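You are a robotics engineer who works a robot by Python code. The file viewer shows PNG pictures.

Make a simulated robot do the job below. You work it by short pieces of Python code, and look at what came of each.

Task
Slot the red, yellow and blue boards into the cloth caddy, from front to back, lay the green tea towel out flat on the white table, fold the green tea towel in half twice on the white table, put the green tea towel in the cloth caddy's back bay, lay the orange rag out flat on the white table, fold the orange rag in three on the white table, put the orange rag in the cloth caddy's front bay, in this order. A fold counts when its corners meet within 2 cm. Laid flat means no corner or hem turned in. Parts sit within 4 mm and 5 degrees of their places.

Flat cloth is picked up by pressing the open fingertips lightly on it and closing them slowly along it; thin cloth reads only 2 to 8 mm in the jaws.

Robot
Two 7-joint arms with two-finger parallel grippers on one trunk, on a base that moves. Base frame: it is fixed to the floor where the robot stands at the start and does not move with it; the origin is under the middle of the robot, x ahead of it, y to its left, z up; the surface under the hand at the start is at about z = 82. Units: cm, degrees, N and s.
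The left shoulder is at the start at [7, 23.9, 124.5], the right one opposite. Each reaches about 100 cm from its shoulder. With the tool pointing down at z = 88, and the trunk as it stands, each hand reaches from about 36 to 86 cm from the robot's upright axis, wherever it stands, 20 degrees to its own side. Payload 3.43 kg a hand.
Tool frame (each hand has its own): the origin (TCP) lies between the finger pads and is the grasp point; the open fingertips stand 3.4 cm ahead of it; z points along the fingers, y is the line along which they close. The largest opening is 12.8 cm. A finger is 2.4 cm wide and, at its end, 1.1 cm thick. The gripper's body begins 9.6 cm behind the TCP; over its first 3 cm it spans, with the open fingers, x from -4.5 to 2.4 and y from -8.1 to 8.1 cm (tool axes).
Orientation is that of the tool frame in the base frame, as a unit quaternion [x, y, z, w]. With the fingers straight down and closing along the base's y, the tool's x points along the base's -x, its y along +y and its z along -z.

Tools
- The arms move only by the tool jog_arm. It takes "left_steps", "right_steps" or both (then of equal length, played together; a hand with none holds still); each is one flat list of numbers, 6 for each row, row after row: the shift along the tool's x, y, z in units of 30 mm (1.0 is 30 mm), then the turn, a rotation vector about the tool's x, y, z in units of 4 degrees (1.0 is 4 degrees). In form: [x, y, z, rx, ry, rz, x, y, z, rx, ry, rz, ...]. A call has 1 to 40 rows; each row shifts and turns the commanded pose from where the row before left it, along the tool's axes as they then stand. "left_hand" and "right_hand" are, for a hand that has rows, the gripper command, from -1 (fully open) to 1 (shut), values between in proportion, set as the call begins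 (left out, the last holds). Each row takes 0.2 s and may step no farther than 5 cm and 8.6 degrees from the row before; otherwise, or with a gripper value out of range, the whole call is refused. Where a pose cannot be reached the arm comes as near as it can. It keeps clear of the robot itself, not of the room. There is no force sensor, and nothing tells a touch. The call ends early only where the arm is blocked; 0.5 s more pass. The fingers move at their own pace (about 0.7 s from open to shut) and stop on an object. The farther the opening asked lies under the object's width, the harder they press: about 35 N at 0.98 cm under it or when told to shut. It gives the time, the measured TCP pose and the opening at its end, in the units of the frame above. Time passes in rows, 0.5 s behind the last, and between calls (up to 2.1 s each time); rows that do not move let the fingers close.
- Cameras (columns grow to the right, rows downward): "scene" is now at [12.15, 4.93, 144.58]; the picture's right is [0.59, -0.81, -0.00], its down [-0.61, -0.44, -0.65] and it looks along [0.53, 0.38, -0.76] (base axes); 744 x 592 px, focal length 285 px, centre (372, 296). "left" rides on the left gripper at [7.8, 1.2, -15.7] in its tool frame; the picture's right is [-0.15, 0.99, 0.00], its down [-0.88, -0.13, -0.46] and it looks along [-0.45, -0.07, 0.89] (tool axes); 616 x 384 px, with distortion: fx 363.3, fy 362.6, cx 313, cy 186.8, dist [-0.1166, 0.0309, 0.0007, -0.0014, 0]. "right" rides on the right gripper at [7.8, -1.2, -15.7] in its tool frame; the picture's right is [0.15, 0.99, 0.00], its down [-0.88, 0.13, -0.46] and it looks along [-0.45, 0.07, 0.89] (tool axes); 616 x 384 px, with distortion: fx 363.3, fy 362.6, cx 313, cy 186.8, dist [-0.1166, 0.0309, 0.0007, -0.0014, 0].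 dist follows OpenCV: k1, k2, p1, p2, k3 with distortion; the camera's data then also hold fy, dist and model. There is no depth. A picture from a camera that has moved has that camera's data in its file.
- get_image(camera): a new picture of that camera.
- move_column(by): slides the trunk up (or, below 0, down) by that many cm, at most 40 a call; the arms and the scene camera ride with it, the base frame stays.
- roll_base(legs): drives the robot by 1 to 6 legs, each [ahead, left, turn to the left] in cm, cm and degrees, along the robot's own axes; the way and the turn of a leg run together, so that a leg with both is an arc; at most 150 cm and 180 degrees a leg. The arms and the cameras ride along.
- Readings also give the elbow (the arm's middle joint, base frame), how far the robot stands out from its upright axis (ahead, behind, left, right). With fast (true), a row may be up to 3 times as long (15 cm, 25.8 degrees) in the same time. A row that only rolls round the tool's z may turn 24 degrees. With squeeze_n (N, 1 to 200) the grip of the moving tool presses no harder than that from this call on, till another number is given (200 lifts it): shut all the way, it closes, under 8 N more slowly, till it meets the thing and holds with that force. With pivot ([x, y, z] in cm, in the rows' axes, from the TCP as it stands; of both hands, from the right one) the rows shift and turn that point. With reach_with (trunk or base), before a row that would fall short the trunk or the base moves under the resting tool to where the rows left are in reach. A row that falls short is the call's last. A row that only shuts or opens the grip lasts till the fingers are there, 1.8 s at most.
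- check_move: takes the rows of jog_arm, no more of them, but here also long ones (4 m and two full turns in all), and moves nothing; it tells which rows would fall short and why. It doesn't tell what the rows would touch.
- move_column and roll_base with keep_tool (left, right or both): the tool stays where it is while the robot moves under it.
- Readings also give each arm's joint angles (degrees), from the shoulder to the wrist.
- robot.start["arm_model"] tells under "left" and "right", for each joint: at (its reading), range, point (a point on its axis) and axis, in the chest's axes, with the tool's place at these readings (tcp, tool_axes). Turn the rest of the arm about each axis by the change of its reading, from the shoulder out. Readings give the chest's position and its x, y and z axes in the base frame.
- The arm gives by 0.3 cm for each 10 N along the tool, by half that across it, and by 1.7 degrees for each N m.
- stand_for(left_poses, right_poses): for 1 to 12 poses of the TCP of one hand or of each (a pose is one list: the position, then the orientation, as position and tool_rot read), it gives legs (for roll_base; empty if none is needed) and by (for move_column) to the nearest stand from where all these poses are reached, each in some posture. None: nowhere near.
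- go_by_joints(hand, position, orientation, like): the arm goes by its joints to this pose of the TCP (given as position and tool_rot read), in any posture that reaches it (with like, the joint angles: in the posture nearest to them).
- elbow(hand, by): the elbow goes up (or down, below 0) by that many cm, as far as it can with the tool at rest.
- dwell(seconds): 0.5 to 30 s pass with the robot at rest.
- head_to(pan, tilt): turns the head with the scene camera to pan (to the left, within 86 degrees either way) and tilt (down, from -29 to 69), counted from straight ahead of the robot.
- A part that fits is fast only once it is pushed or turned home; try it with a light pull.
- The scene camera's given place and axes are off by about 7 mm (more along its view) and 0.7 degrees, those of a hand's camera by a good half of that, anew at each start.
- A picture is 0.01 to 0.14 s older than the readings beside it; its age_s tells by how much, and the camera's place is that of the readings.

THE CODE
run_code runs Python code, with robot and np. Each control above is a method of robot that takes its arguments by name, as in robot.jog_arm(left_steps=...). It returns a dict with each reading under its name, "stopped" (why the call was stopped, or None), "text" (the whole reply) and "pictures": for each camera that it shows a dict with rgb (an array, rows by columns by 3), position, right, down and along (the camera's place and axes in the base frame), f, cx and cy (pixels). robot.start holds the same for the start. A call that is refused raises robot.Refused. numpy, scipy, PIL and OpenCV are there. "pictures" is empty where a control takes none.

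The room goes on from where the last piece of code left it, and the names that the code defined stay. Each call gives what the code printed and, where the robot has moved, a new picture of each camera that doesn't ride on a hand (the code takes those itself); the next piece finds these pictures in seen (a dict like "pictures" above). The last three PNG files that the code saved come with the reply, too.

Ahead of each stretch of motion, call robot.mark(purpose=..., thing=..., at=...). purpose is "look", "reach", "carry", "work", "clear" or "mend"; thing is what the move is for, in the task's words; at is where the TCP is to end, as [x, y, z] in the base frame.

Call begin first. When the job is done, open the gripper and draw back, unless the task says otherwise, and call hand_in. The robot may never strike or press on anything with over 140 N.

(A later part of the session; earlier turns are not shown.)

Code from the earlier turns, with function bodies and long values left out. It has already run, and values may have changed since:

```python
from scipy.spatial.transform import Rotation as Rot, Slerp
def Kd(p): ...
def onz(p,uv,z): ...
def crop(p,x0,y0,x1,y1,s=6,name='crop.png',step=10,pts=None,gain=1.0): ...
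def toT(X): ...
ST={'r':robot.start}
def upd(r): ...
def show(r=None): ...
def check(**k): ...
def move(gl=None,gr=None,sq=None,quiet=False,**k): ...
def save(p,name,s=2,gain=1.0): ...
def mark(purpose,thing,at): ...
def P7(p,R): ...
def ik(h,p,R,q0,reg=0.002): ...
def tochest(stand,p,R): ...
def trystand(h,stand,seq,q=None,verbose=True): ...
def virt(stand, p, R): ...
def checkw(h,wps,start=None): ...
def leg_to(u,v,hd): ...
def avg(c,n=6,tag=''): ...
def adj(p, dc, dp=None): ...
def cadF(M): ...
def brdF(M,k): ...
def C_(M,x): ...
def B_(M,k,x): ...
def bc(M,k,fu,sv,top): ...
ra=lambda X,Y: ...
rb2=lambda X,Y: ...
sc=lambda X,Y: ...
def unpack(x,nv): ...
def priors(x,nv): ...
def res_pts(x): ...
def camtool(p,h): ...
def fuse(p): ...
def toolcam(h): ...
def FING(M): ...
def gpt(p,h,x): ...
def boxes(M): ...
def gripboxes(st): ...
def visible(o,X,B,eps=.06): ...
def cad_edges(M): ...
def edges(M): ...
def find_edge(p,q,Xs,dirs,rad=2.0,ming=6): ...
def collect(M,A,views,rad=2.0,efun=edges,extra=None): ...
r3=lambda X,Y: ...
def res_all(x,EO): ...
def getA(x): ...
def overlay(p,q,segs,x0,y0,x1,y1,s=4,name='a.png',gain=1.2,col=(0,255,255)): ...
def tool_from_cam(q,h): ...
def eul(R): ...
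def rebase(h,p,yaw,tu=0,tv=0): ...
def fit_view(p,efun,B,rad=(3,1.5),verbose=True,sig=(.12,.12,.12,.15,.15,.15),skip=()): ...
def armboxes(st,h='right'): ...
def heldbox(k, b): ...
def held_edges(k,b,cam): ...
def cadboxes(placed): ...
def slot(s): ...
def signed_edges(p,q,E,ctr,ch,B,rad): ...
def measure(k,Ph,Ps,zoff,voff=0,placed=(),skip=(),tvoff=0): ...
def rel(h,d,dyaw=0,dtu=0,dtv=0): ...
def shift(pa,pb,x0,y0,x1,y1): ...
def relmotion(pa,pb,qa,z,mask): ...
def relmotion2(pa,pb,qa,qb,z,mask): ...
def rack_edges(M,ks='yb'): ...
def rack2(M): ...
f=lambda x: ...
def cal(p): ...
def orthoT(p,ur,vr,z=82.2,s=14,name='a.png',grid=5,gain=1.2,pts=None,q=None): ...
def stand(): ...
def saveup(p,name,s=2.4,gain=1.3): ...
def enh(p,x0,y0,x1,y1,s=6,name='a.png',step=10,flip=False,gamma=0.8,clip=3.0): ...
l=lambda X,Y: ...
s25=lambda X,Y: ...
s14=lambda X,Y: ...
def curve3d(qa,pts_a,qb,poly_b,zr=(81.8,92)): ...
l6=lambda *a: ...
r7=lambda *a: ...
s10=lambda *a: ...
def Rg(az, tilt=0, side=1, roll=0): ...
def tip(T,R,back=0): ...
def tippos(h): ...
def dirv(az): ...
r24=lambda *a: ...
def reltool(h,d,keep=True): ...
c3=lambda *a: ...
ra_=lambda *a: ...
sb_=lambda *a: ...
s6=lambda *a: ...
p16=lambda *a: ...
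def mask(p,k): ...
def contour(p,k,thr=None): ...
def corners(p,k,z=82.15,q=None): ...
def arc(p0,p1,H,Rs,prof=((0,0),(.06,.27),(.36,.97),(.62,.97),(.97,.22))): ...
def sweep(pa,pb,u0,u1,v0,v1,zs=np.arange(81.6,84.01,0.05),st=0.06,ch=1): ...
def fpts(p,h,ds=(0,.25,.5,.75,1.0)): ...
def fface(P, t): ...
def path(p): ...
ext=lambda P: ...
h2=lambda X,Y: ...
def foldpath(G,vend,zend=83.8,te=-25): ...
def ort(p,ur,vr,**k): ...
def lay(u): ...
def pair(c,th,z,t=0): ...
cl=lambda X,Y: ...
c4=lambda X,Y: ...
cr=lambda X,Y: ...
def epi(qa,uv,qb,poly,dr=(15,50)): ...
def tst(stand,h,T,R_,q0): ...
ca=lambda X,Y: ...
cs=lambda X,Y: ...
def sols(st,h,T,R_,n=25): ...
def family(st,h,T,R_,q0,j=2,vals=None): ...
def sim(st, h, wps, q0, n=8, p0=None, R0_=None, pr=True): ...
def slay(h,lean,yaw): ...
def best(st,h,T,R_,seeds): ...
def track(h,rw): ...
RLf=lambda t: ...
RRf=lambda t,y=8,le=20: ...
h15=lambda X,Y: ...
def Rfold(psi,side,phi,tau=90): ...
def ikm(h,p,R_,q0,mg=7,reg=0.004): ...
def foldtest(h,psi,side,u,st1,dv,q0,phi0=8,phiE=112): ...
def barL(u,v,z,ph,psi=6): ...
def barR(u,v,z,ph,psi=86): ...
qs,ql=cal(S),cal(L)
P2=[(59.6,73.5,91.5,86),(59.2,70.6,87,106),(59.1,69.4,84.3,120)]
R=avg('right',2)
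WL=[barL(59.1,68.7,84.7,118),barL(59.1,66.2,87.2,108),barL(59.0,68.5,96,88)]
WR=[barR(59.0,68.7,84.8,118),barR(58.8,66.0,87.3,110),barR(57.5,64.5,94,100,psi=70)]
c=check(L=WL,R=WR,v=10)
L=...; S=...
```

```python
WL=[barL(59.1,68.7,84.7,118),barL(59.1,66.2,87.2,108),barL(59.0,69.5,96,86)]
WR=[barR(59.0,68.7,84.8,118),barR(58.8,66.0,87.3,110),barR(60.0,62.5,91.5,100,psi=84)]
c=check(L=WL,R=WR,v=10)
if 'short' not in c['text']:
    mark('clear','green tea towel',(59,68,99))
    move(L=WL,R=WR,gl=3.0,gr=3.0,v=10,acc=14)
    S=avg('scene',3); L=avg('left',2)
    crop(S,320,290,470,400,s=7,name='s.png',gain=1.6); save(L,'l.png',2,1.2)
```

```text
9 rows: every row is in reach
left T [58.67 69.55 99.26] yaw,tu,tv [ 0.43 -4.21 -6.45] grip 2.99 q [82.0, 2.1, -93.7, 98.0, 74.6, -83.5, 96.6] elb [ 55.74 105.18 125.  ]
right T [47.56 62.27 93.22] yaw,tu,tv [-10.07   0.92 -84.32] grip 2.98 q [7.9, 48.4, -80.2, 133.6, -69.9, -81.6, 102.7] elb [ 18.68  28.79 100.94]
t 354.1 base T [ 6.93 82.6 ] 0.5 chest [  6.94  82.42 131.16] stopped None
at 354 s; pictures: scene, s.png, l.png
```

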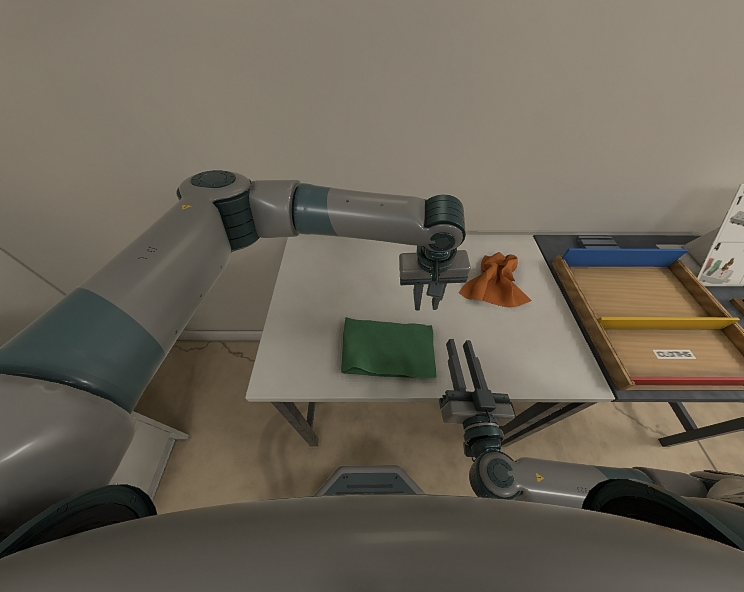

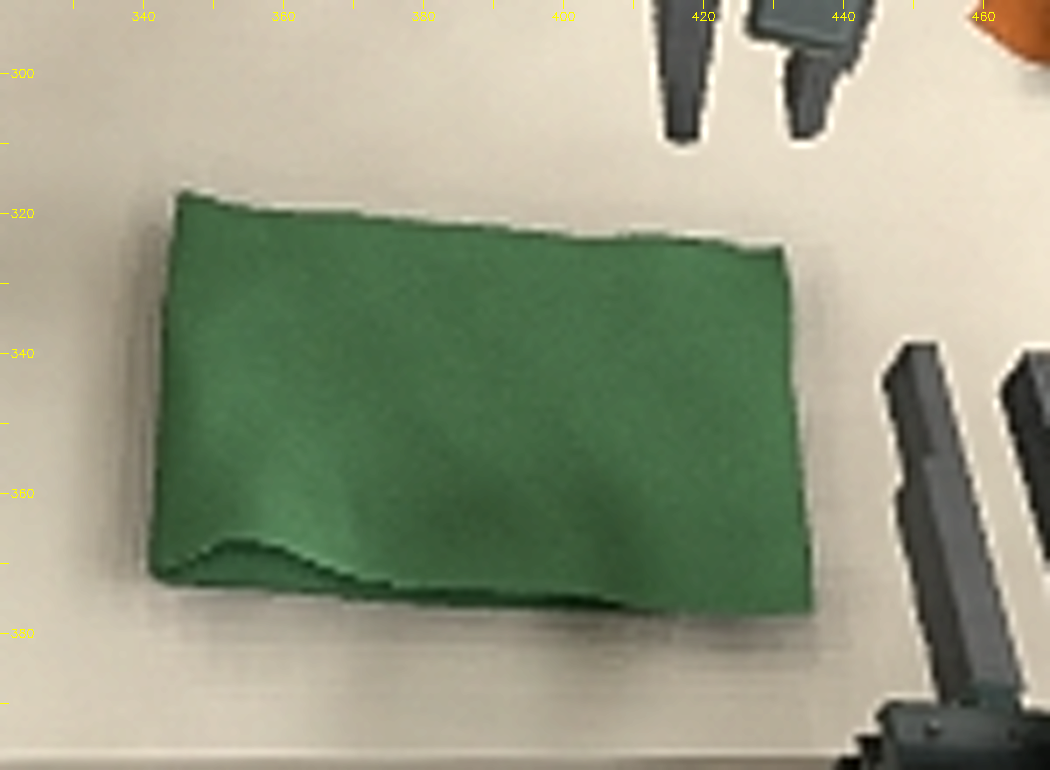

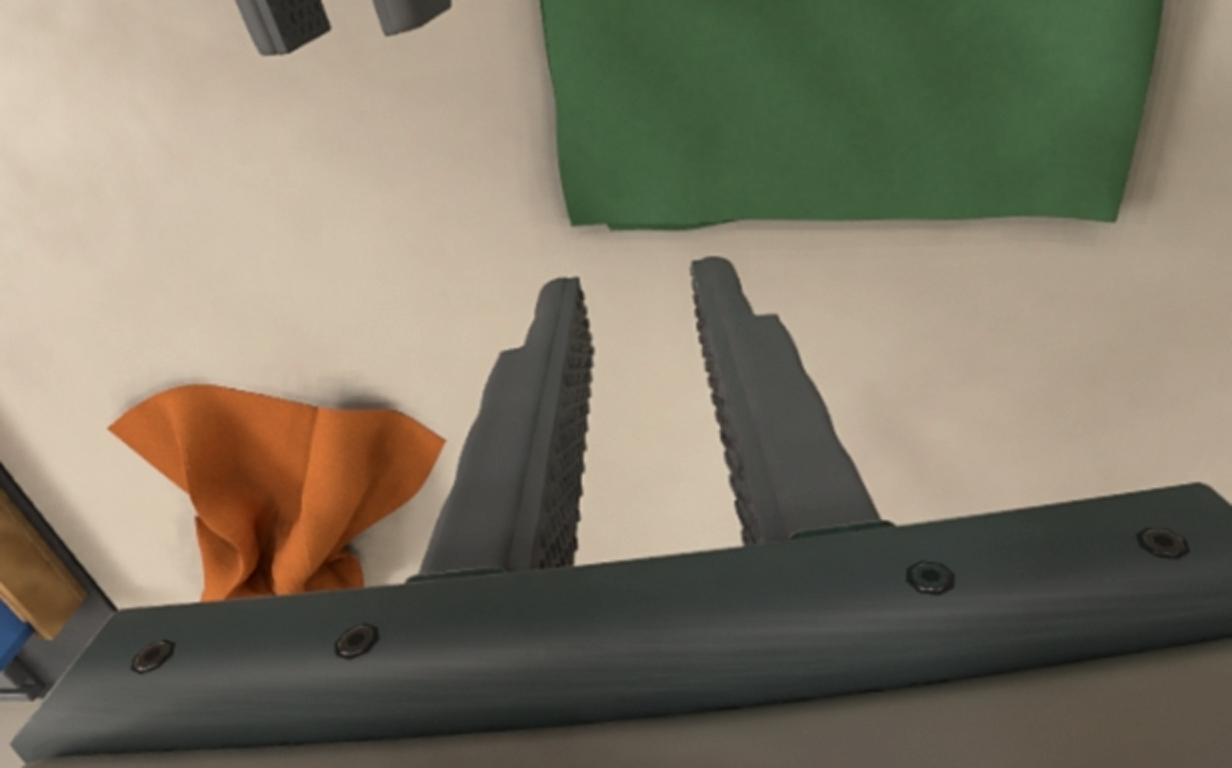

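```python
qs,ql=cal(S),cal(L)
print('left cam top corner, lower corner',[toT(x).round(2) for x in onz(ql,[h2(571,226)],82.55)],[toT(x).round(2) for x in onz(ql,[h2(610,231)],82.2)])
print('scene top',[toT(x).round(2) for x in onz(qs,[(431.3,324.5),(435.6,377),(345,316.7),(341,371.5)],82.6)])
enh(L,265,85,385,130,s=9,name='l.png',gamma=0.6)
```

```text
left cam top corner, lower corner [array([61.6 , 65.21, 82.55])] [array([62.22, 66.91, 82.2 ])]
scene top [array([61.83, 65.24, 82.6 ]), array([46.47, 66.12, 82.6 ]), array([64.4, 89.8, 82.6]), array([47.89, 89.9 , 82.6 ])]
at 354 s; pictures: l.png
```

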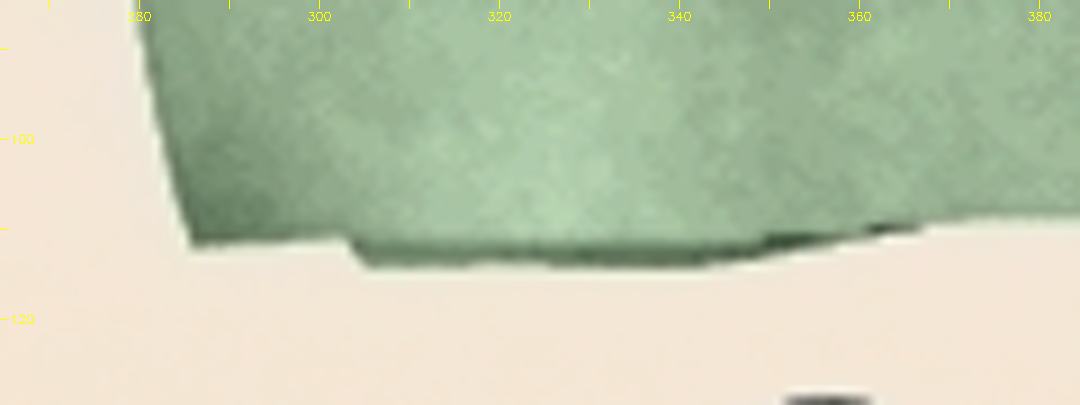

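```python
RLd=Rg(-3,0,1,-3); RRd=Rg(-3,0,-1,3)
WL=[tip((58,78,94),Rg(40,0,1,-3)),tip((57,82.5,85.5),RLd)]
WR=[tip((54,62,94),Rg(-60,0,-1,42)),tip((54.5,69.3,87.5),RRd)]
q,_=sim(stand(),'right',[((54,62,94),Rg(-60,0,-1,42)),((54.5,69.3,87.5),RRd)],ST['r']['right_joint angles'])
c=check(L=WL,R=WR,v=18,w=39)
```

```text
right [54 62 94] [3, 45, -19, 142, 38, -76, 19] 2.49
   right [54.5 69.3 87.5] [38, 29, -50, 119, 53, -112, -20] 0.34
18 rows: right hand would fall short: row 5, 6, 7, 8, 9, 10 (row 5: joint 4 at its end (1 is at the shoulder); short by 0.8 cm and 7.0 degrees; the last pose is in reach with the trunk moved by -40.0 cm; with reach_with the robot looks for a place from which the rows are in reach)
at 354 s; pictures: scene
```

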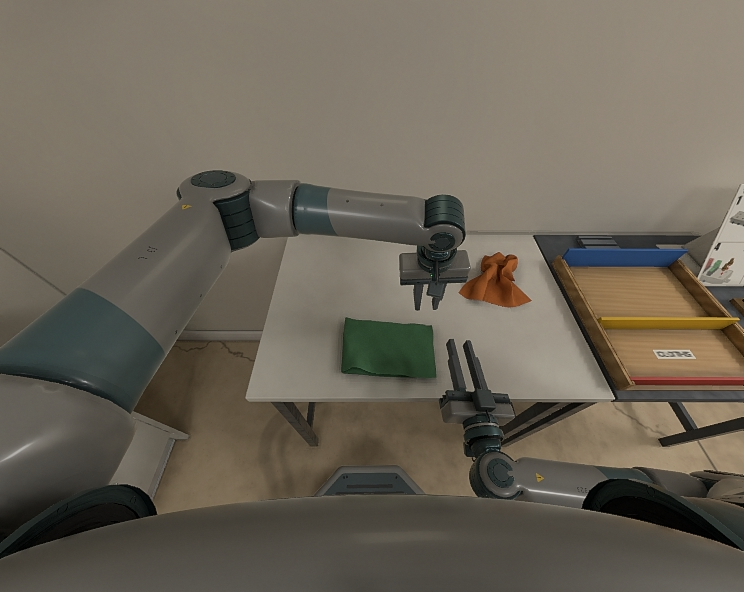

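```python
for st in ((-14,78,0,131),(-10,78,0,131),(-17,78,0,126)):
    print(st)
    for h,v,sd,q0 in (('left',85,1,[70,20,-95,70,100,-80,-30]),('right',70,-1,[70,20,-95,70,100,-80,-30])):
        p0=(56,v,82.3); R0_=Rg(0,0,sd,-3*sd); a_,b_=tochest(st,*tip(p0,R0_)); q,e=ikm(h,a_,b_,q0); print('  ',h,q.round(0).astype(int).tolist(),round(e,2))
        sim(st,h,[((48,v,82.3),R0_),((40,v,88),Rg(0,45,sd)),((35,v,82.3),Rg(0,88,sd)),((41,v,82.3),Rg(0,88,sd)),((50,v,100),Rg(0,35,sd))],q,n=5,p0=p0,R0_=R0_)
```

```text
(-14, 78, 0, 131)
   left [75, 14, -99, 63, 85, -70, -39] 0.0
   left [48.  85.  82.3] [75, 21, -102, 84, 79, -70, -24] 0.0
   left [40 85 88] [68, 24, -111, 127, 13, -96, 22] 0.0
   left [35.  85.  82.3] [43, 17, -126, 103, -49, -113, 27] 0.0
   left [41.  85.  82.3] [47, 18, -123, 99, -45, -106, 30] 0.0
   left [ 50  85 100] [77, 27, -89, 117, 43, -91, -1] 0.0
   right [75, 15, -99, 64, 85, -70, -40] 0.0
   right [48.  70.  82.3] [75, 22, -101, 85, 79, -70, -25] 0.0
   right [40 70 88] [68, 26, -111, 128, 13, -96, 21] 0.0
   right [35.  70.  82.3] [43, 19, -126, 104, -49, -113, 27] 0.0
   right [41.  70.  82.3] [47, 19, -124, 100, -45, -106, 30] 0.0
   right [ 50  70 100] [78, 29, -90, 118, 43, -89, 0] 0.0
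(-10, 78, 0, 131)
   left [75, 18, -99, 74, 81, -70, -32] 0.0
   left [48.  85.  82.3] [74, 24, -101, 93, 75, -71, -17] 0.0
   left [40 85 88] [66, 23, -113, 132, 11, -103, 24] 0.0
   left [35.  85.  82.3] [37, 19, -122, 106, -57, -113, 21] 0.0
   left [41.  85.  82.3] [41, 20, -119, 102, -52, -107, 24] 0.0
   left [ 50  85 100] [68, 27, -80, 124, 38, -101, -3] 0.0
   right [75, 19, -99, 75, 81, -70, -32] 0.0
   right [48.  70.  82.3] [74, 25, -101, 93, 75, -71, -18] 0.0
   right [40 70 88] [65, 25, -113, 133, 10, -102, 23] 0.0
   right [35.  70.  82.3] [37, 20, -123, 106, -57, -113, 22] 0.0
   right [41.  70.  82.3] [41, 21, -120, 103, -52, -107, 25] 0.0
   right [ 50  70 100] [69, 28, -82, 125, 39, -99, -2] 0.0
(-17, 78, 0, 126)
   left [79, 12, -98, 58, 88, -74, -44] 0.0
   left [48.  85.  82.3] [79, 20, -100, 81, 84, -73, -28] 0.0
   left [40 85 88] [75, 25, -109, 128, 21, -95, 20] 0.0
   left [35.  85.  82.3] [49, 19, -124, 110, -46, -113, 23] 0.0
   left [41.  85.  82.3] [52, 20, -121, 105, -42, -106, 26] 0.0
   left [ 50  85 100] [81, 27, -86, 113, 48, -90, -5] 0.0
   right [79, 13, -97, 59, 88, -74, -44] 0.0
   right [48.  70.  82.3] [79, 21, -100, 82, 84, -73, -28] 0.0
   right [40 70 88] [74, 26, -108, 129, 20, -94, 19] 0.0
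   right [35.  70.  82.3] [49, 20, -125, 111, -46, -113, 24] 0.0
   right [41.  70.  82.3] [53, 21, -122, 106, -42, -106, 27] 0.0
   right [ 50  70 100] [83, 28, -87, 114, 49, -89, -5] 0.0
at 354 s; pictures: none, as the robot has not moved
```

```python
mark('reach','folded green tea towel',(57,82.5,86))
r=upd(robot.roll_base(legs=[leg_to(-14.0,78.5,0.0)],keep_tool='both')); show()
WL=[tip((58,78,93),Rg(40,0,1,-3)),tip((57,82.5,85.0),RLd)]
WR=[tip((54,63,93),Rg(-60,0,-1,42)),tip((54.5,69.3,87.0),RRd)]
c=check(L=WL,R=WR,v=18,w=39)
if 'short' not in c['text']:
    move(L=WL,R=WR,gl=6.0,gr=6.0,v=18,w=39)
    S=avg('scene',3); L=avg('left',2); R=avg('right',2)
    crop(S,300,230,450,340,s=7,name='s.png',gain=1.6); save(L,'l.png',1.5,1.2); save(R,'r.png',1.5,1.2)
```

```text
left T [59.21 69.86 99.24] yaw,tu,tv [ 0.64 -4.16 -6.  ] grip 2.99 q [82.4, -1.5, -89.7, 56.0, 80.4, -79.4, 58.3] elb [ 35.13  98.01 125.38]
right T [48.15 62.42 93.05] yaw,tu,tv [-10.06   1.08 -84.34] grip 2.98 q [27.8, 37.2, -72.0, 114.1, -47.6, -68.9, 100.9] elb [11.05 31.45 99.74]
t 359.0 base T [-13.64  78.6 ] 0.0 chest [-13.22  78.41 131.19] stopped None
18 rows: every row is in reach
left T [56.96 82.62 88.39] yaw,tu,tv [-92.81  -2.81   0.39] grip 6.01 q [75.1, 11.7, -93.8, 63.2, 81.6, -75.2, -40.3] elb [ 34.39 108.27 120.24]
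right T [54.57 69.19 90.51] yaw,tu,tv [86.87  3.1  -0.02] grip 6.0 q [83.0, 20.3, -105.4, 76.4, 89.1, -68.5, -30.0] elb [ 34.44  42.76 125.36]
t 363.1 base T [-13.63  78.6 ] 0.0 chest [-13.2   78.58 131.43] stopped None
at 363 s; pictures: scene, s.png, l.png, r.png
```

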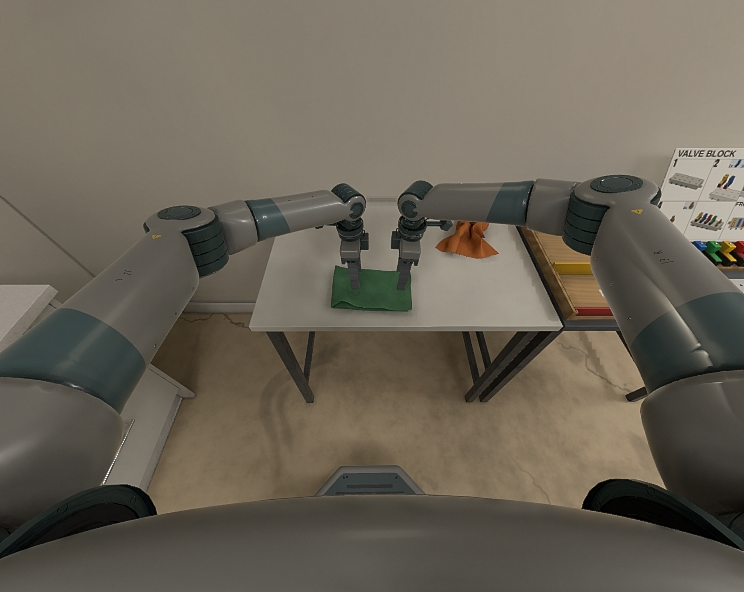

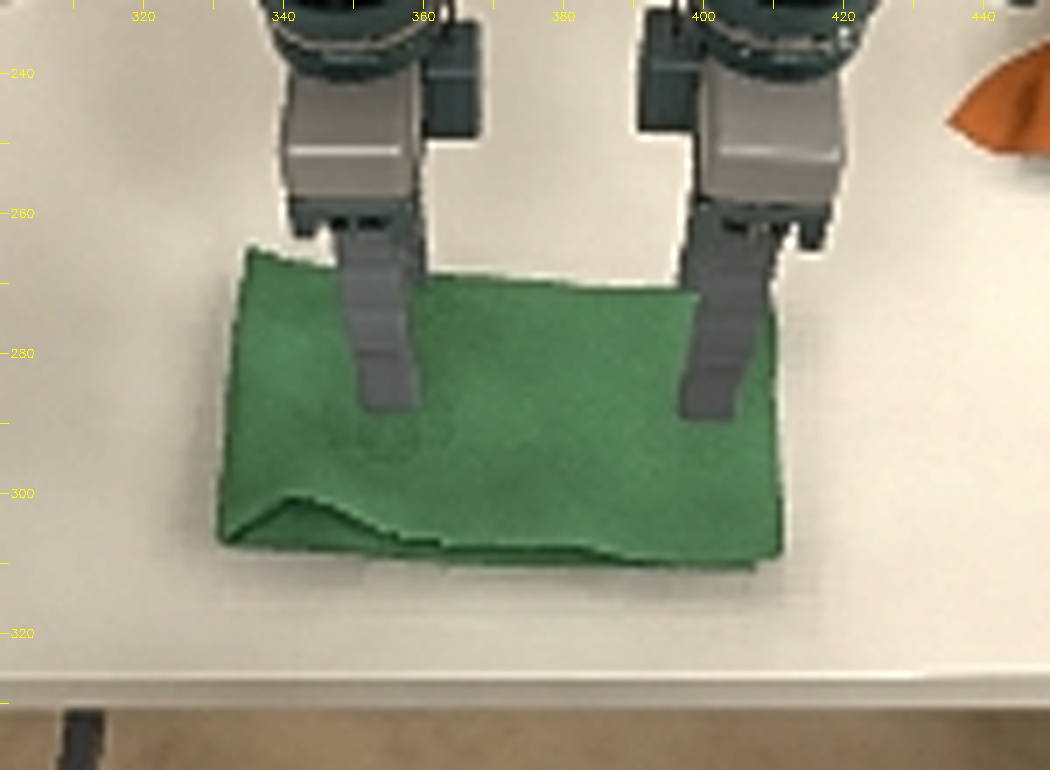

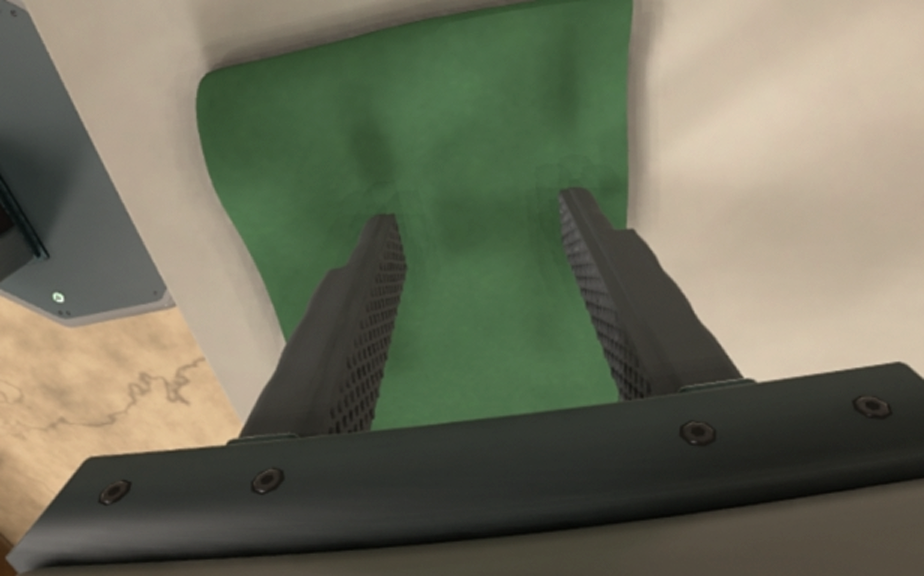

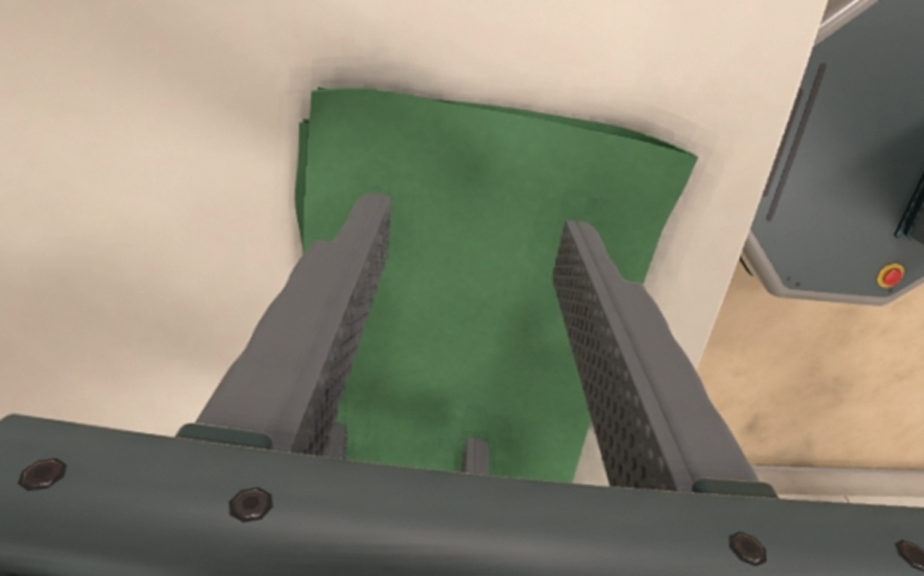

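```python
R0=R; enh(R0,185,45,265,125,s=9,name='r0.png',gamma=0.6)
mark('work','folded green tea towel',(57,83.8,85.9))
move(L=[tip((57,82.5,82.52),RLd),tip((57.15,83.8,82.52),RLd)],v=5,rnd=0.15)
print(tippos('left'))
S=avg('scene',3); R=avg('right',3)
crop(S,300,230,450,340,s=7,name='s.png',gain=1.6); enh(R,185,45,265,125,s=9,name='r.png',gamma=0.6)
```

```text
left T [57.04 83.84 85.95] yaw,tu,tv [-93.28  -3.13  -0.3 ] grip 6.0 q [74.2, 12.5, -95.5, 62.3, 81.8, -72.3, -42.1] elb [ 34.18 108.62 119.28]
right T [54.56 69.22 90.49] yaw,tu,tv [86.87  3.01 -0.09] grip 6.0 q [83.3, 20.3, -105.3, 76.6, 89.2, -68.8, -29.8] elb [ 34.43  43.02 125.6 ]
t 364.5 base T [-13.63  78.59] 0.0 chest [-13.17  78.42 130.94] stopped None
[57.06 83.65 82.61]
at 365 s; pictures: scene, r0.png, s.png, r.png
```

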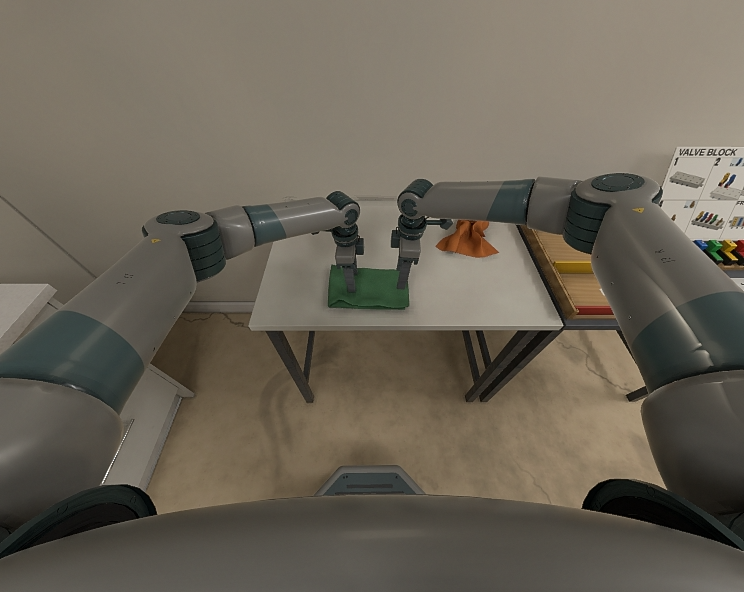

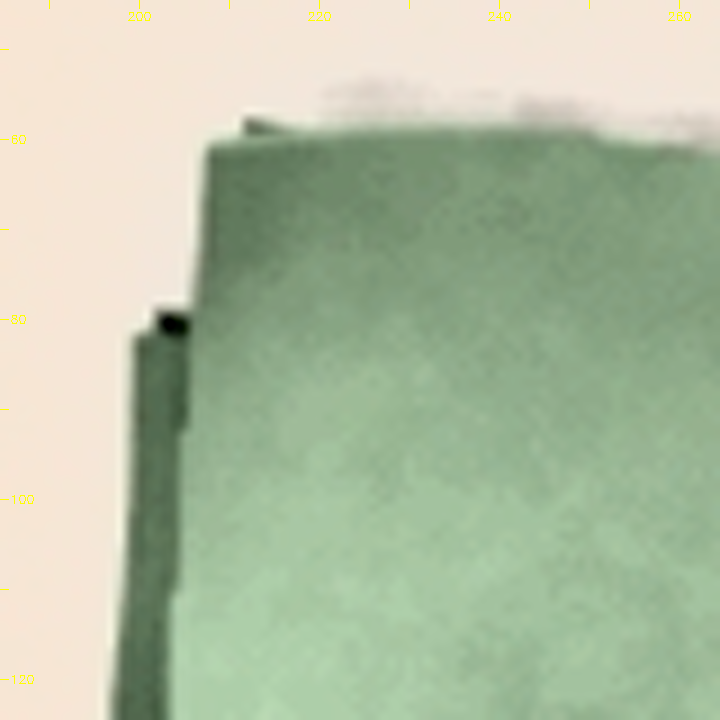

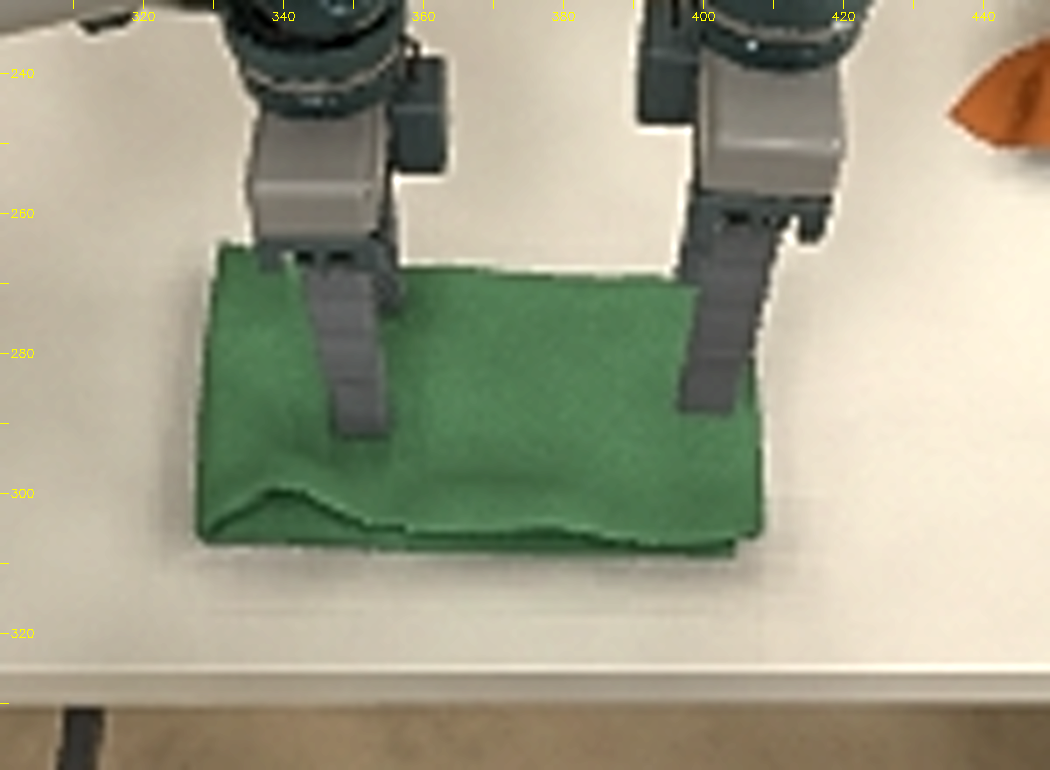

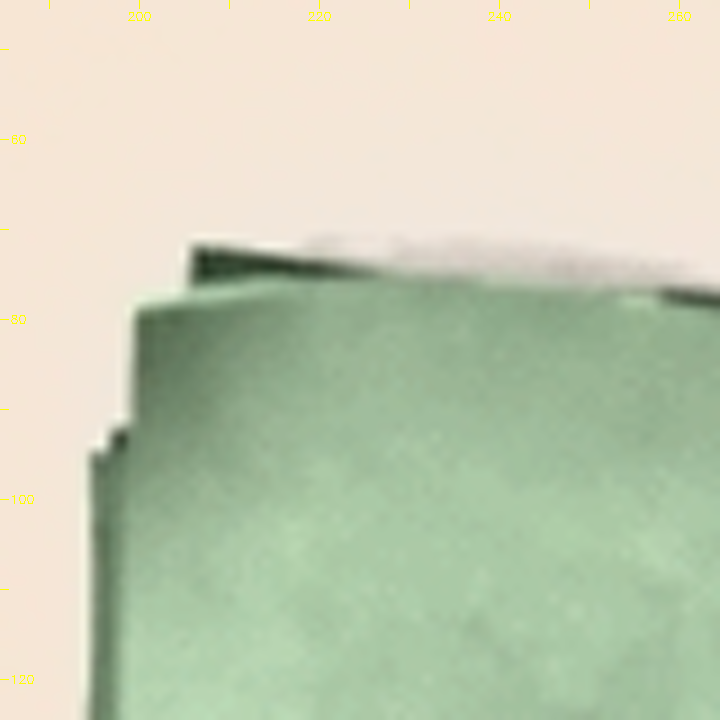

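```python
qs=cal(S)
ne=[toT(x) for x in onz(qs,[(328.5,307.3),(360,308.2),(404.5,309.2)],82.15)]; print(np.round(ne,2))
print('table edge',[toT(x).round(2) for x in onz(qs,[(310,325),(380,324.8),(440,324.5)],82.0)])
a0,a1=ne[0][:2],ne[-1][:2]; ang=np.degrees(np.arctan2(a0[0]-a1[0],a0[1]-a1[1])); print('skew',ang)
mid=(a0+a1)/2; Rz=Rot.from_euler('z',ang,degrees=True).as_matrix()[:2,:2]
def mv(p): return Rz@(np.array(p)-mid)+np.array([39.25,mid[1]])
print(mv(a0),mv(a1),mv((57.1,83.75)),mv((54.5,70.5)))
```

```text
[[47.56 90.47 82.15]
 [47.22 81.17 82.15]
 [46.83 68.06 82.15]]
table edge [array([41.58, 95.2 , 82.  ]), array([41.59, 75.4 , 82.  ]), array([41.64, 58.33, 82.  ])]
skew 1.863008932475629
[39.25 90.47] [39.25 68.05] [49.   84.07] [46.83 70.74]
at 365 s; pictures: none, as the robot has not moved
```

```python
RLe=Rg(-3+ang,0,1,-3); RRe=Rg(-3+ang,0,-1,3)
pl,pr=mv((57.1,83.8)),mv((54.5,70.3))
move(R=[tip((54.5,70.3,82.58),RRd)],L=[tip((57.1,83.8,82.48),RLd)],v=8,quiet=True)
print(tippos('left'),tippos('right'))
WL=[tip((pl[0],pl[1],82.48),RLe)]; WR=[tip((pr[0],pr[1],82.58),RRe)]
c=check(L=WL,R=WR,v=7,keep=True)
if 'short' not in c['text']:
    mark('carry','folded green tea towel',(49,84,86))
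    move(L=WL,R=WR,v=7,acc=14,keep=True)
    print(tippos('left'),tippos('right'))
    S=avg('scene',3); R=avg('right',3); L=avg('left',2)
    crop(S,300,250,450,360,s=7,name='s.png',gain=1.6); save(R,'r.png',1.5,1.2); save(L,'l.png',1.5,1.2)
```

```text
[57.28 83.84 82.7 ] [54.54 70.36 82.66]
7 rows: every row is in reach
left T [49.25 84.5  85.8 ] yaw,tu,tv [-91.26  -3.18  -0.1 ] grip 5.99 q [73.4, 19.8, -97.7, 83.1, 76.6, -72.2, -25.6] elb [ 32.54 114.12 119.24]
right T [46.85 70.27 86.01] yaw,tu,tv [88.89  2.83 -0.19] grip 6.0 q [79.8, 22.8, -108.6, 90.1, 80.3, -64.9, -17.9] elb [ 33.15  41.04 123.25]
t 368.0 base T [-13.63  78.59] 0.0 chest [-13.12  78.53 131.32] stopped None
[49.26 84.31 82.46] [46.86 70.44 82.66]
at 368 s; pictures: scene, s.png, r.png, l.png
```

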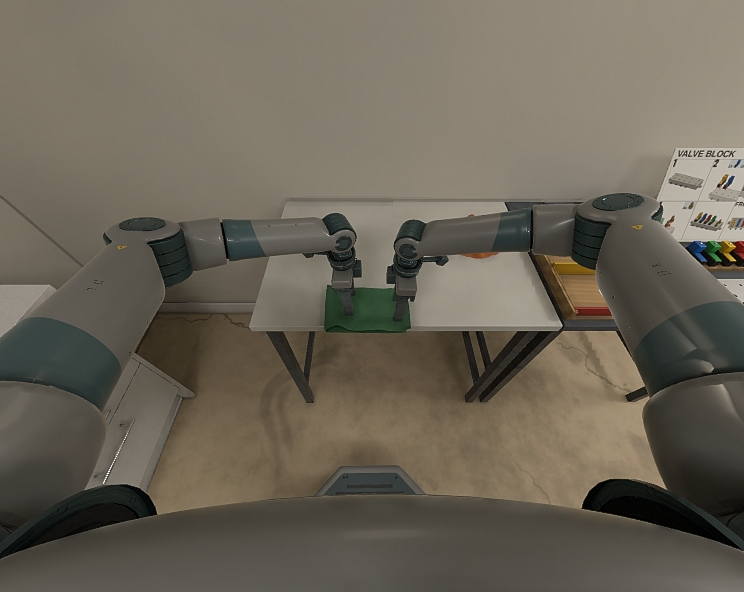

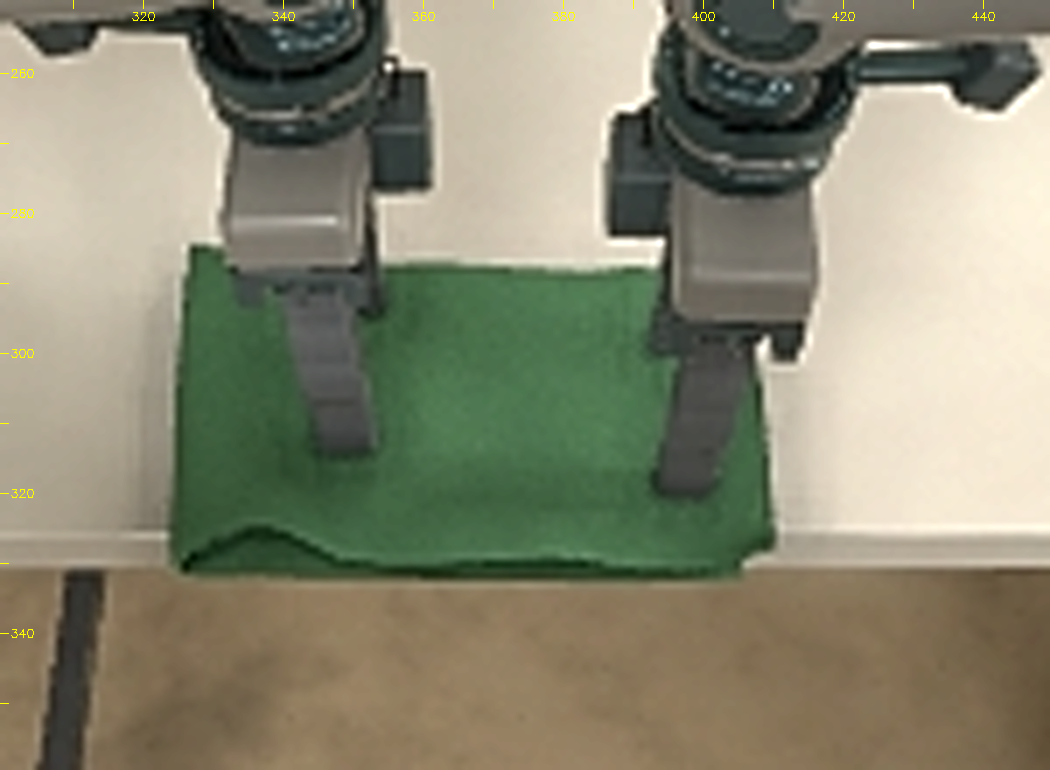

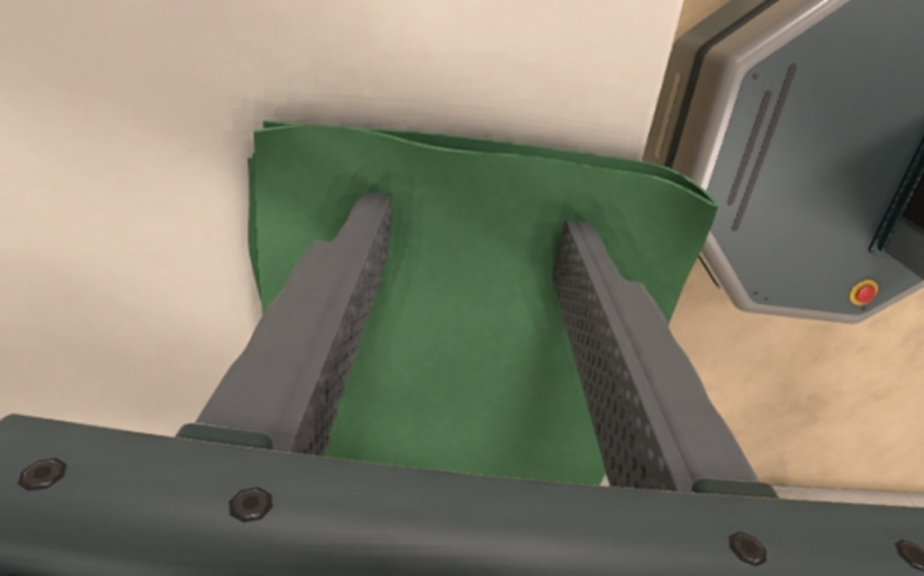

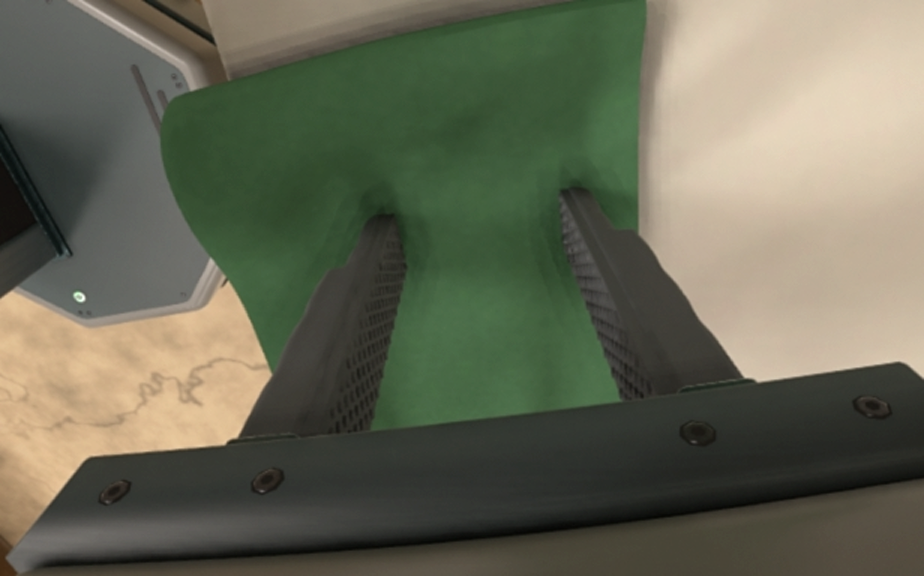

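```python
mark('reach','folded green tea towel',(30,87.7,84))
WL=[tip((49.2,84.4,86),RLe),tip((43,86,89),Rg(0,32)),tip((35,87.3,86.5),Rg(0,68)),tip((34,87.6,84),Rg(0,84))]
WR=[tip((46.9,70.3,85.5),RRe),tip((46.9,69.8,87),RRe),tip((46.9,69.6,87.3),RRe),tip((46.9,69.5,87.5),RRe)]
c=check(L=WL,R=WR,v=16,w=39)
if 'short' not in c['text']:
    move(L=WL,R=WR,gl=3.4,v=16,w=39) if False else None
    move(L=WL[:1],R=WR[:1],v=12,quiet=True)
    move(L=WL[1:],R=WR[1:],gl=3.4,v=16,w=39)
    S=avg('scene',3); R=avg('right',3); L=avg('left',3)
    crop(S,300,270,430,370,s=8,name='s.png',gain=1.6); enh(R,140,40,500,200,s=3,name='r.png',gamma=0.7); save(L,'l.png',2,1.2)
```

```text
14 rows: every row is in reach
left T [30.64 87.82 84.28] yaw,tu,tv [-90.35  -0.09 -83.88] grip 3.37 q [45.2, 20.7, -127.8, 112.4, -47.7, -115.4, 24.4] elb [ 20.6  115.37 100.84]
right T [46.92 68.93 90.96] yaw,tu,tv [88.73  3.49 -0.09] grip 6.0 q [84.2, 25.8, -107.4, 94.3, 83.9, -67.3, -18.4] elb [ 32.91  38.89 126.02]
t 372.4 base T [-13.63  78.6 ] 0.0 chest [-13.29  78.35 131.23] stopped None
at 372 s; pictures: scene, s.png, r.png, l.png
```

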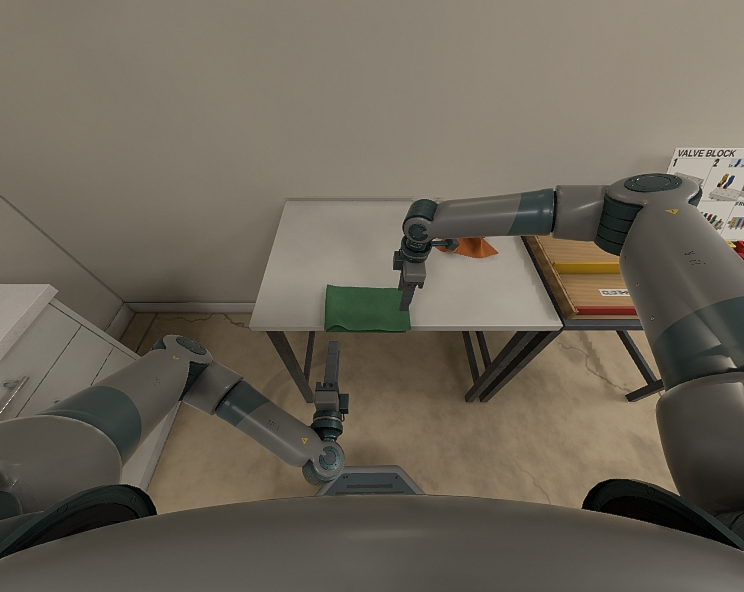

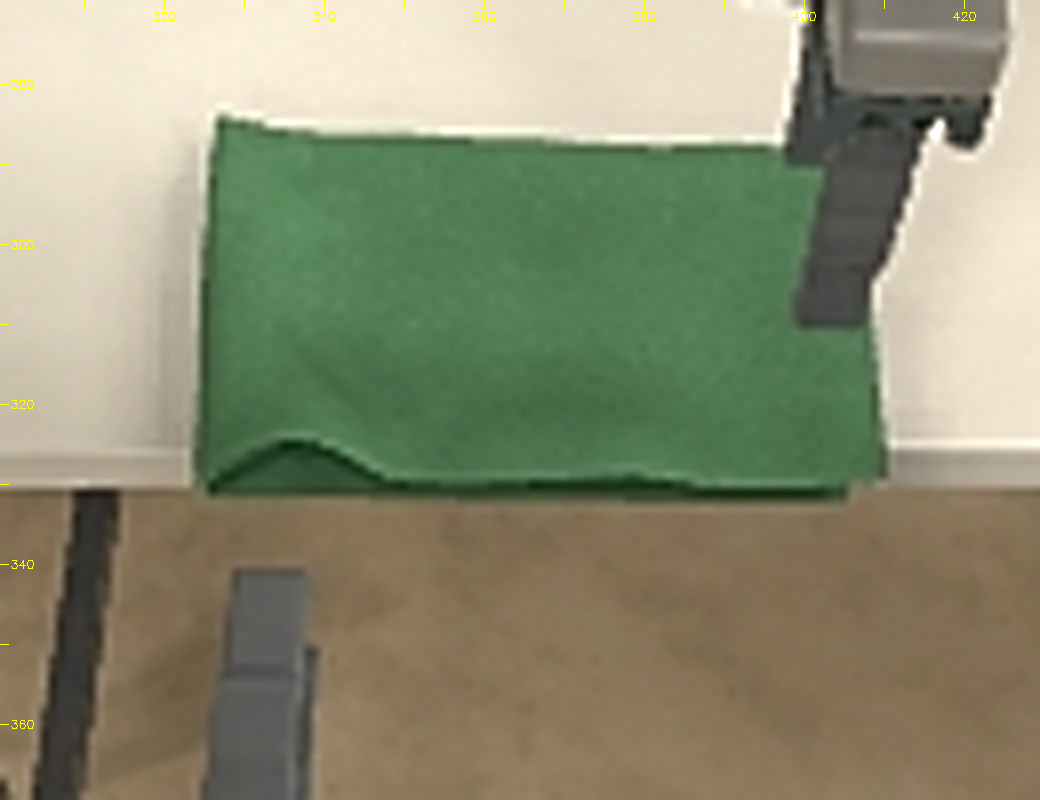

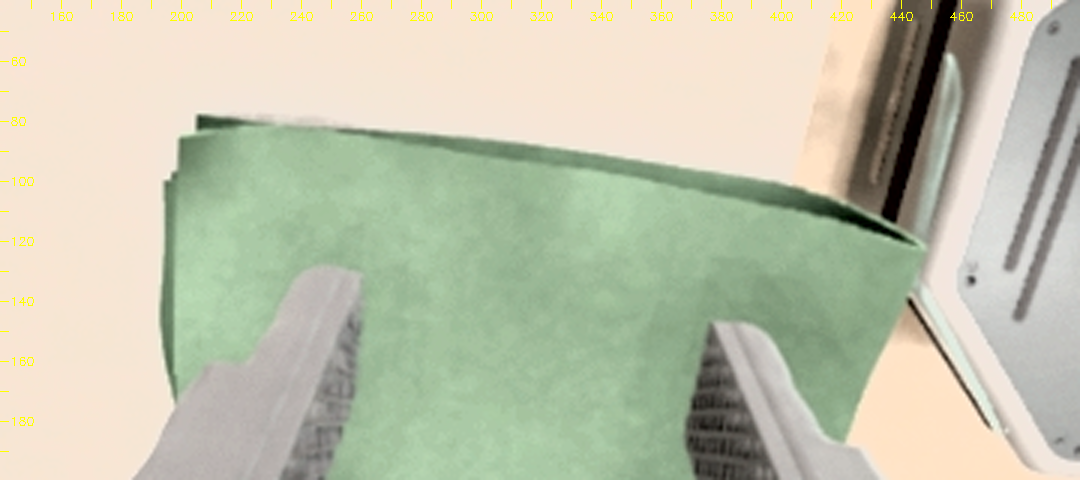

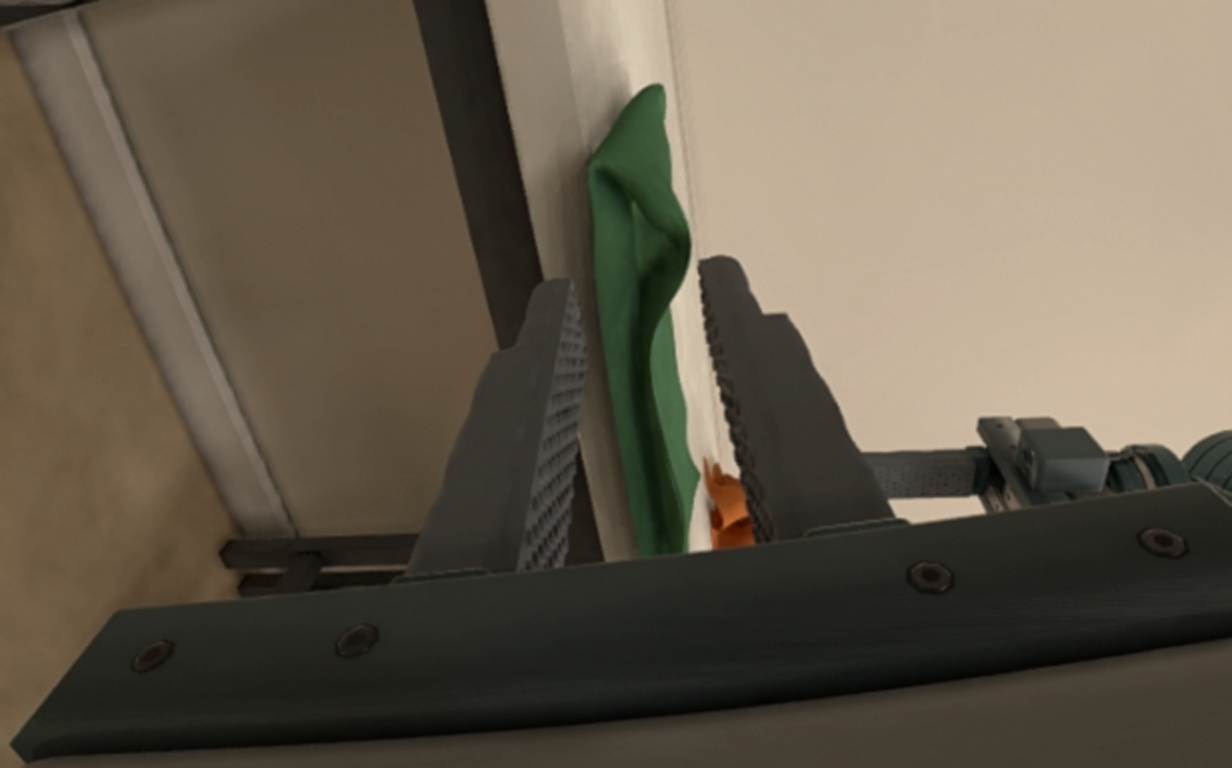

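```python
qs,ql,qr=cal(S),cal(L),cal(R)
enh(L,280,30,370,280,s=5,name='l.png',gamma=0.55)
top=[(300,81),(315,88),(328,101),(339,112),(343.5,123),(341,140),(331,157),(326,175),(327,200)]
bot=[(295,82),(296,110),(299,150),(305,190),(312,230)]
for uv in ((330,327.5),(333,325.5),(336.3,324.7),(341,326),(347,329.5)): print('top',uv,epi(qs,uv,ql,top,dr=(60,110)))
for uv in ((327,331.4),(336,331.3),(346,331.5),(360,332)): print('bot',uv,epi(qs,uv,ql,bot,dr=(60,110)))
print('corners B\',A\',A,B',[toT(x).round(2) for x in onz(qr,[(205.5,77.5),(199,85),(196.7,96.5),(194,99.5)],82.25)])
```

```text
top (330, 327.5) [39.49 89.19 84.28  0.14]
top (333, 325.5) [39.79 88.34 84.84  0.2 ]
top (336.3, 324.7) [39.91 87.43 85.04  0.27]
top (341, 326) [39.75 86.18 84.62  0.34]
top (347, 329.5) [39.23 84.58 83.64  0.37]
bot (327, 331.4) [39.56 90.28 82.07  0.25]
bot (336, 331.3) [39.77 87.81 81.74  0.13]
bot (346, 331.5) [39.82 85.02 81.53  0.42]
bot (360, 332) [39.69 81.07 81.45  0.49]
corners B',A',A,B [array([54.17, 67.03, 82.25]), array([54.6 , 67.56, 82.25]), array([54.77, 68.33, 82.25]), array([54.95, 68.56, 82.25])]
at 372 s; pictures: l.png
```

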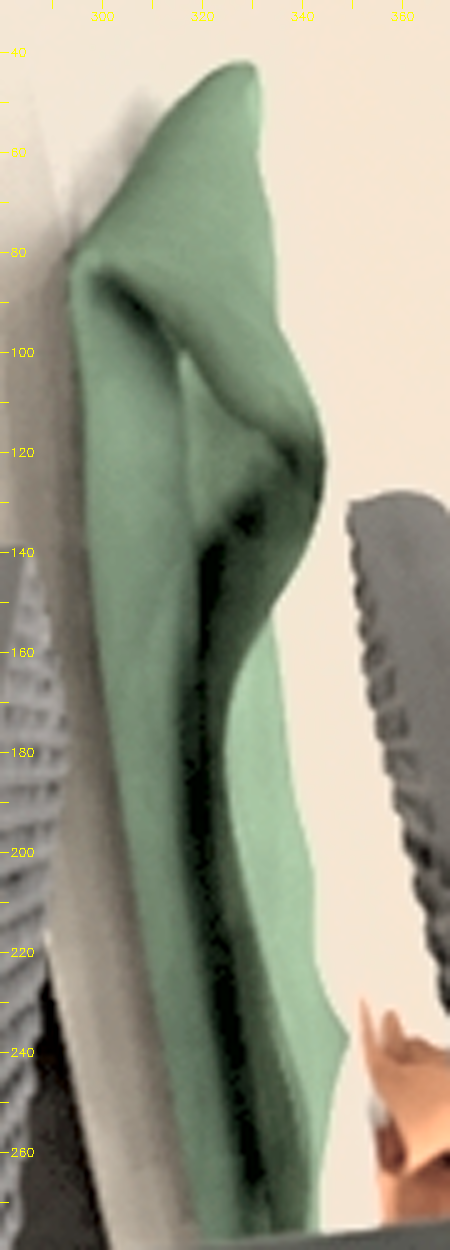

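```python
R0=R; RA=Rg(0,85)
W=[tip((38.3,87.45,85.45),RA),tip((41,87.45,85.45),RA),tip((44.0,87.55,85.5),RA)]
c=check(L=W,v=7)
if 'short' not in c['text']:
    mark('work','folded green tea towel',(40.6,89,86))
    move(L=W,v=7,acc=15,quiet=True)
    La=avg('left',2); Ra=avg('right',2); Sa=avg('scene',2)
    show(); print(tippos('left'))
    enh(La,250,60,400,280,s=4,name='l.png',gamma=0.6); enh(Ra,180,60,240,120,s=10,name='r.png',gamma=0.6); crop(Sa,300,270,430,370,s=7,name='s.png',gain=1.6)
```

```text
9 rows: every row is in reach
left T [40.62 87.41 85.83] yaw,tu,tv [-89.66   0.1  -85.08] grip 3.37 q [39.5, 26.7, -104.9, 106.5, -50.9, -93.6, 17.0] elb [ 17.97 119.14 100.14]
right T [46.92 68.93 90.96] yaw,tu,tv [88.73  3.49 -0.09] grip 6.0 q [84.3, 25.8, -107.4, 94.4, 83.9, -67.4, -18.4] elb [ 32.91  38.89 126.02]
t 374.8 base T [-13.63  78.6 ] 0.0 chest [-13.28  78.37 131.19] stopped None
[43.96 87.41 85.54]
at 375 s; pictures: scene, l.png, r.png, s.png
```

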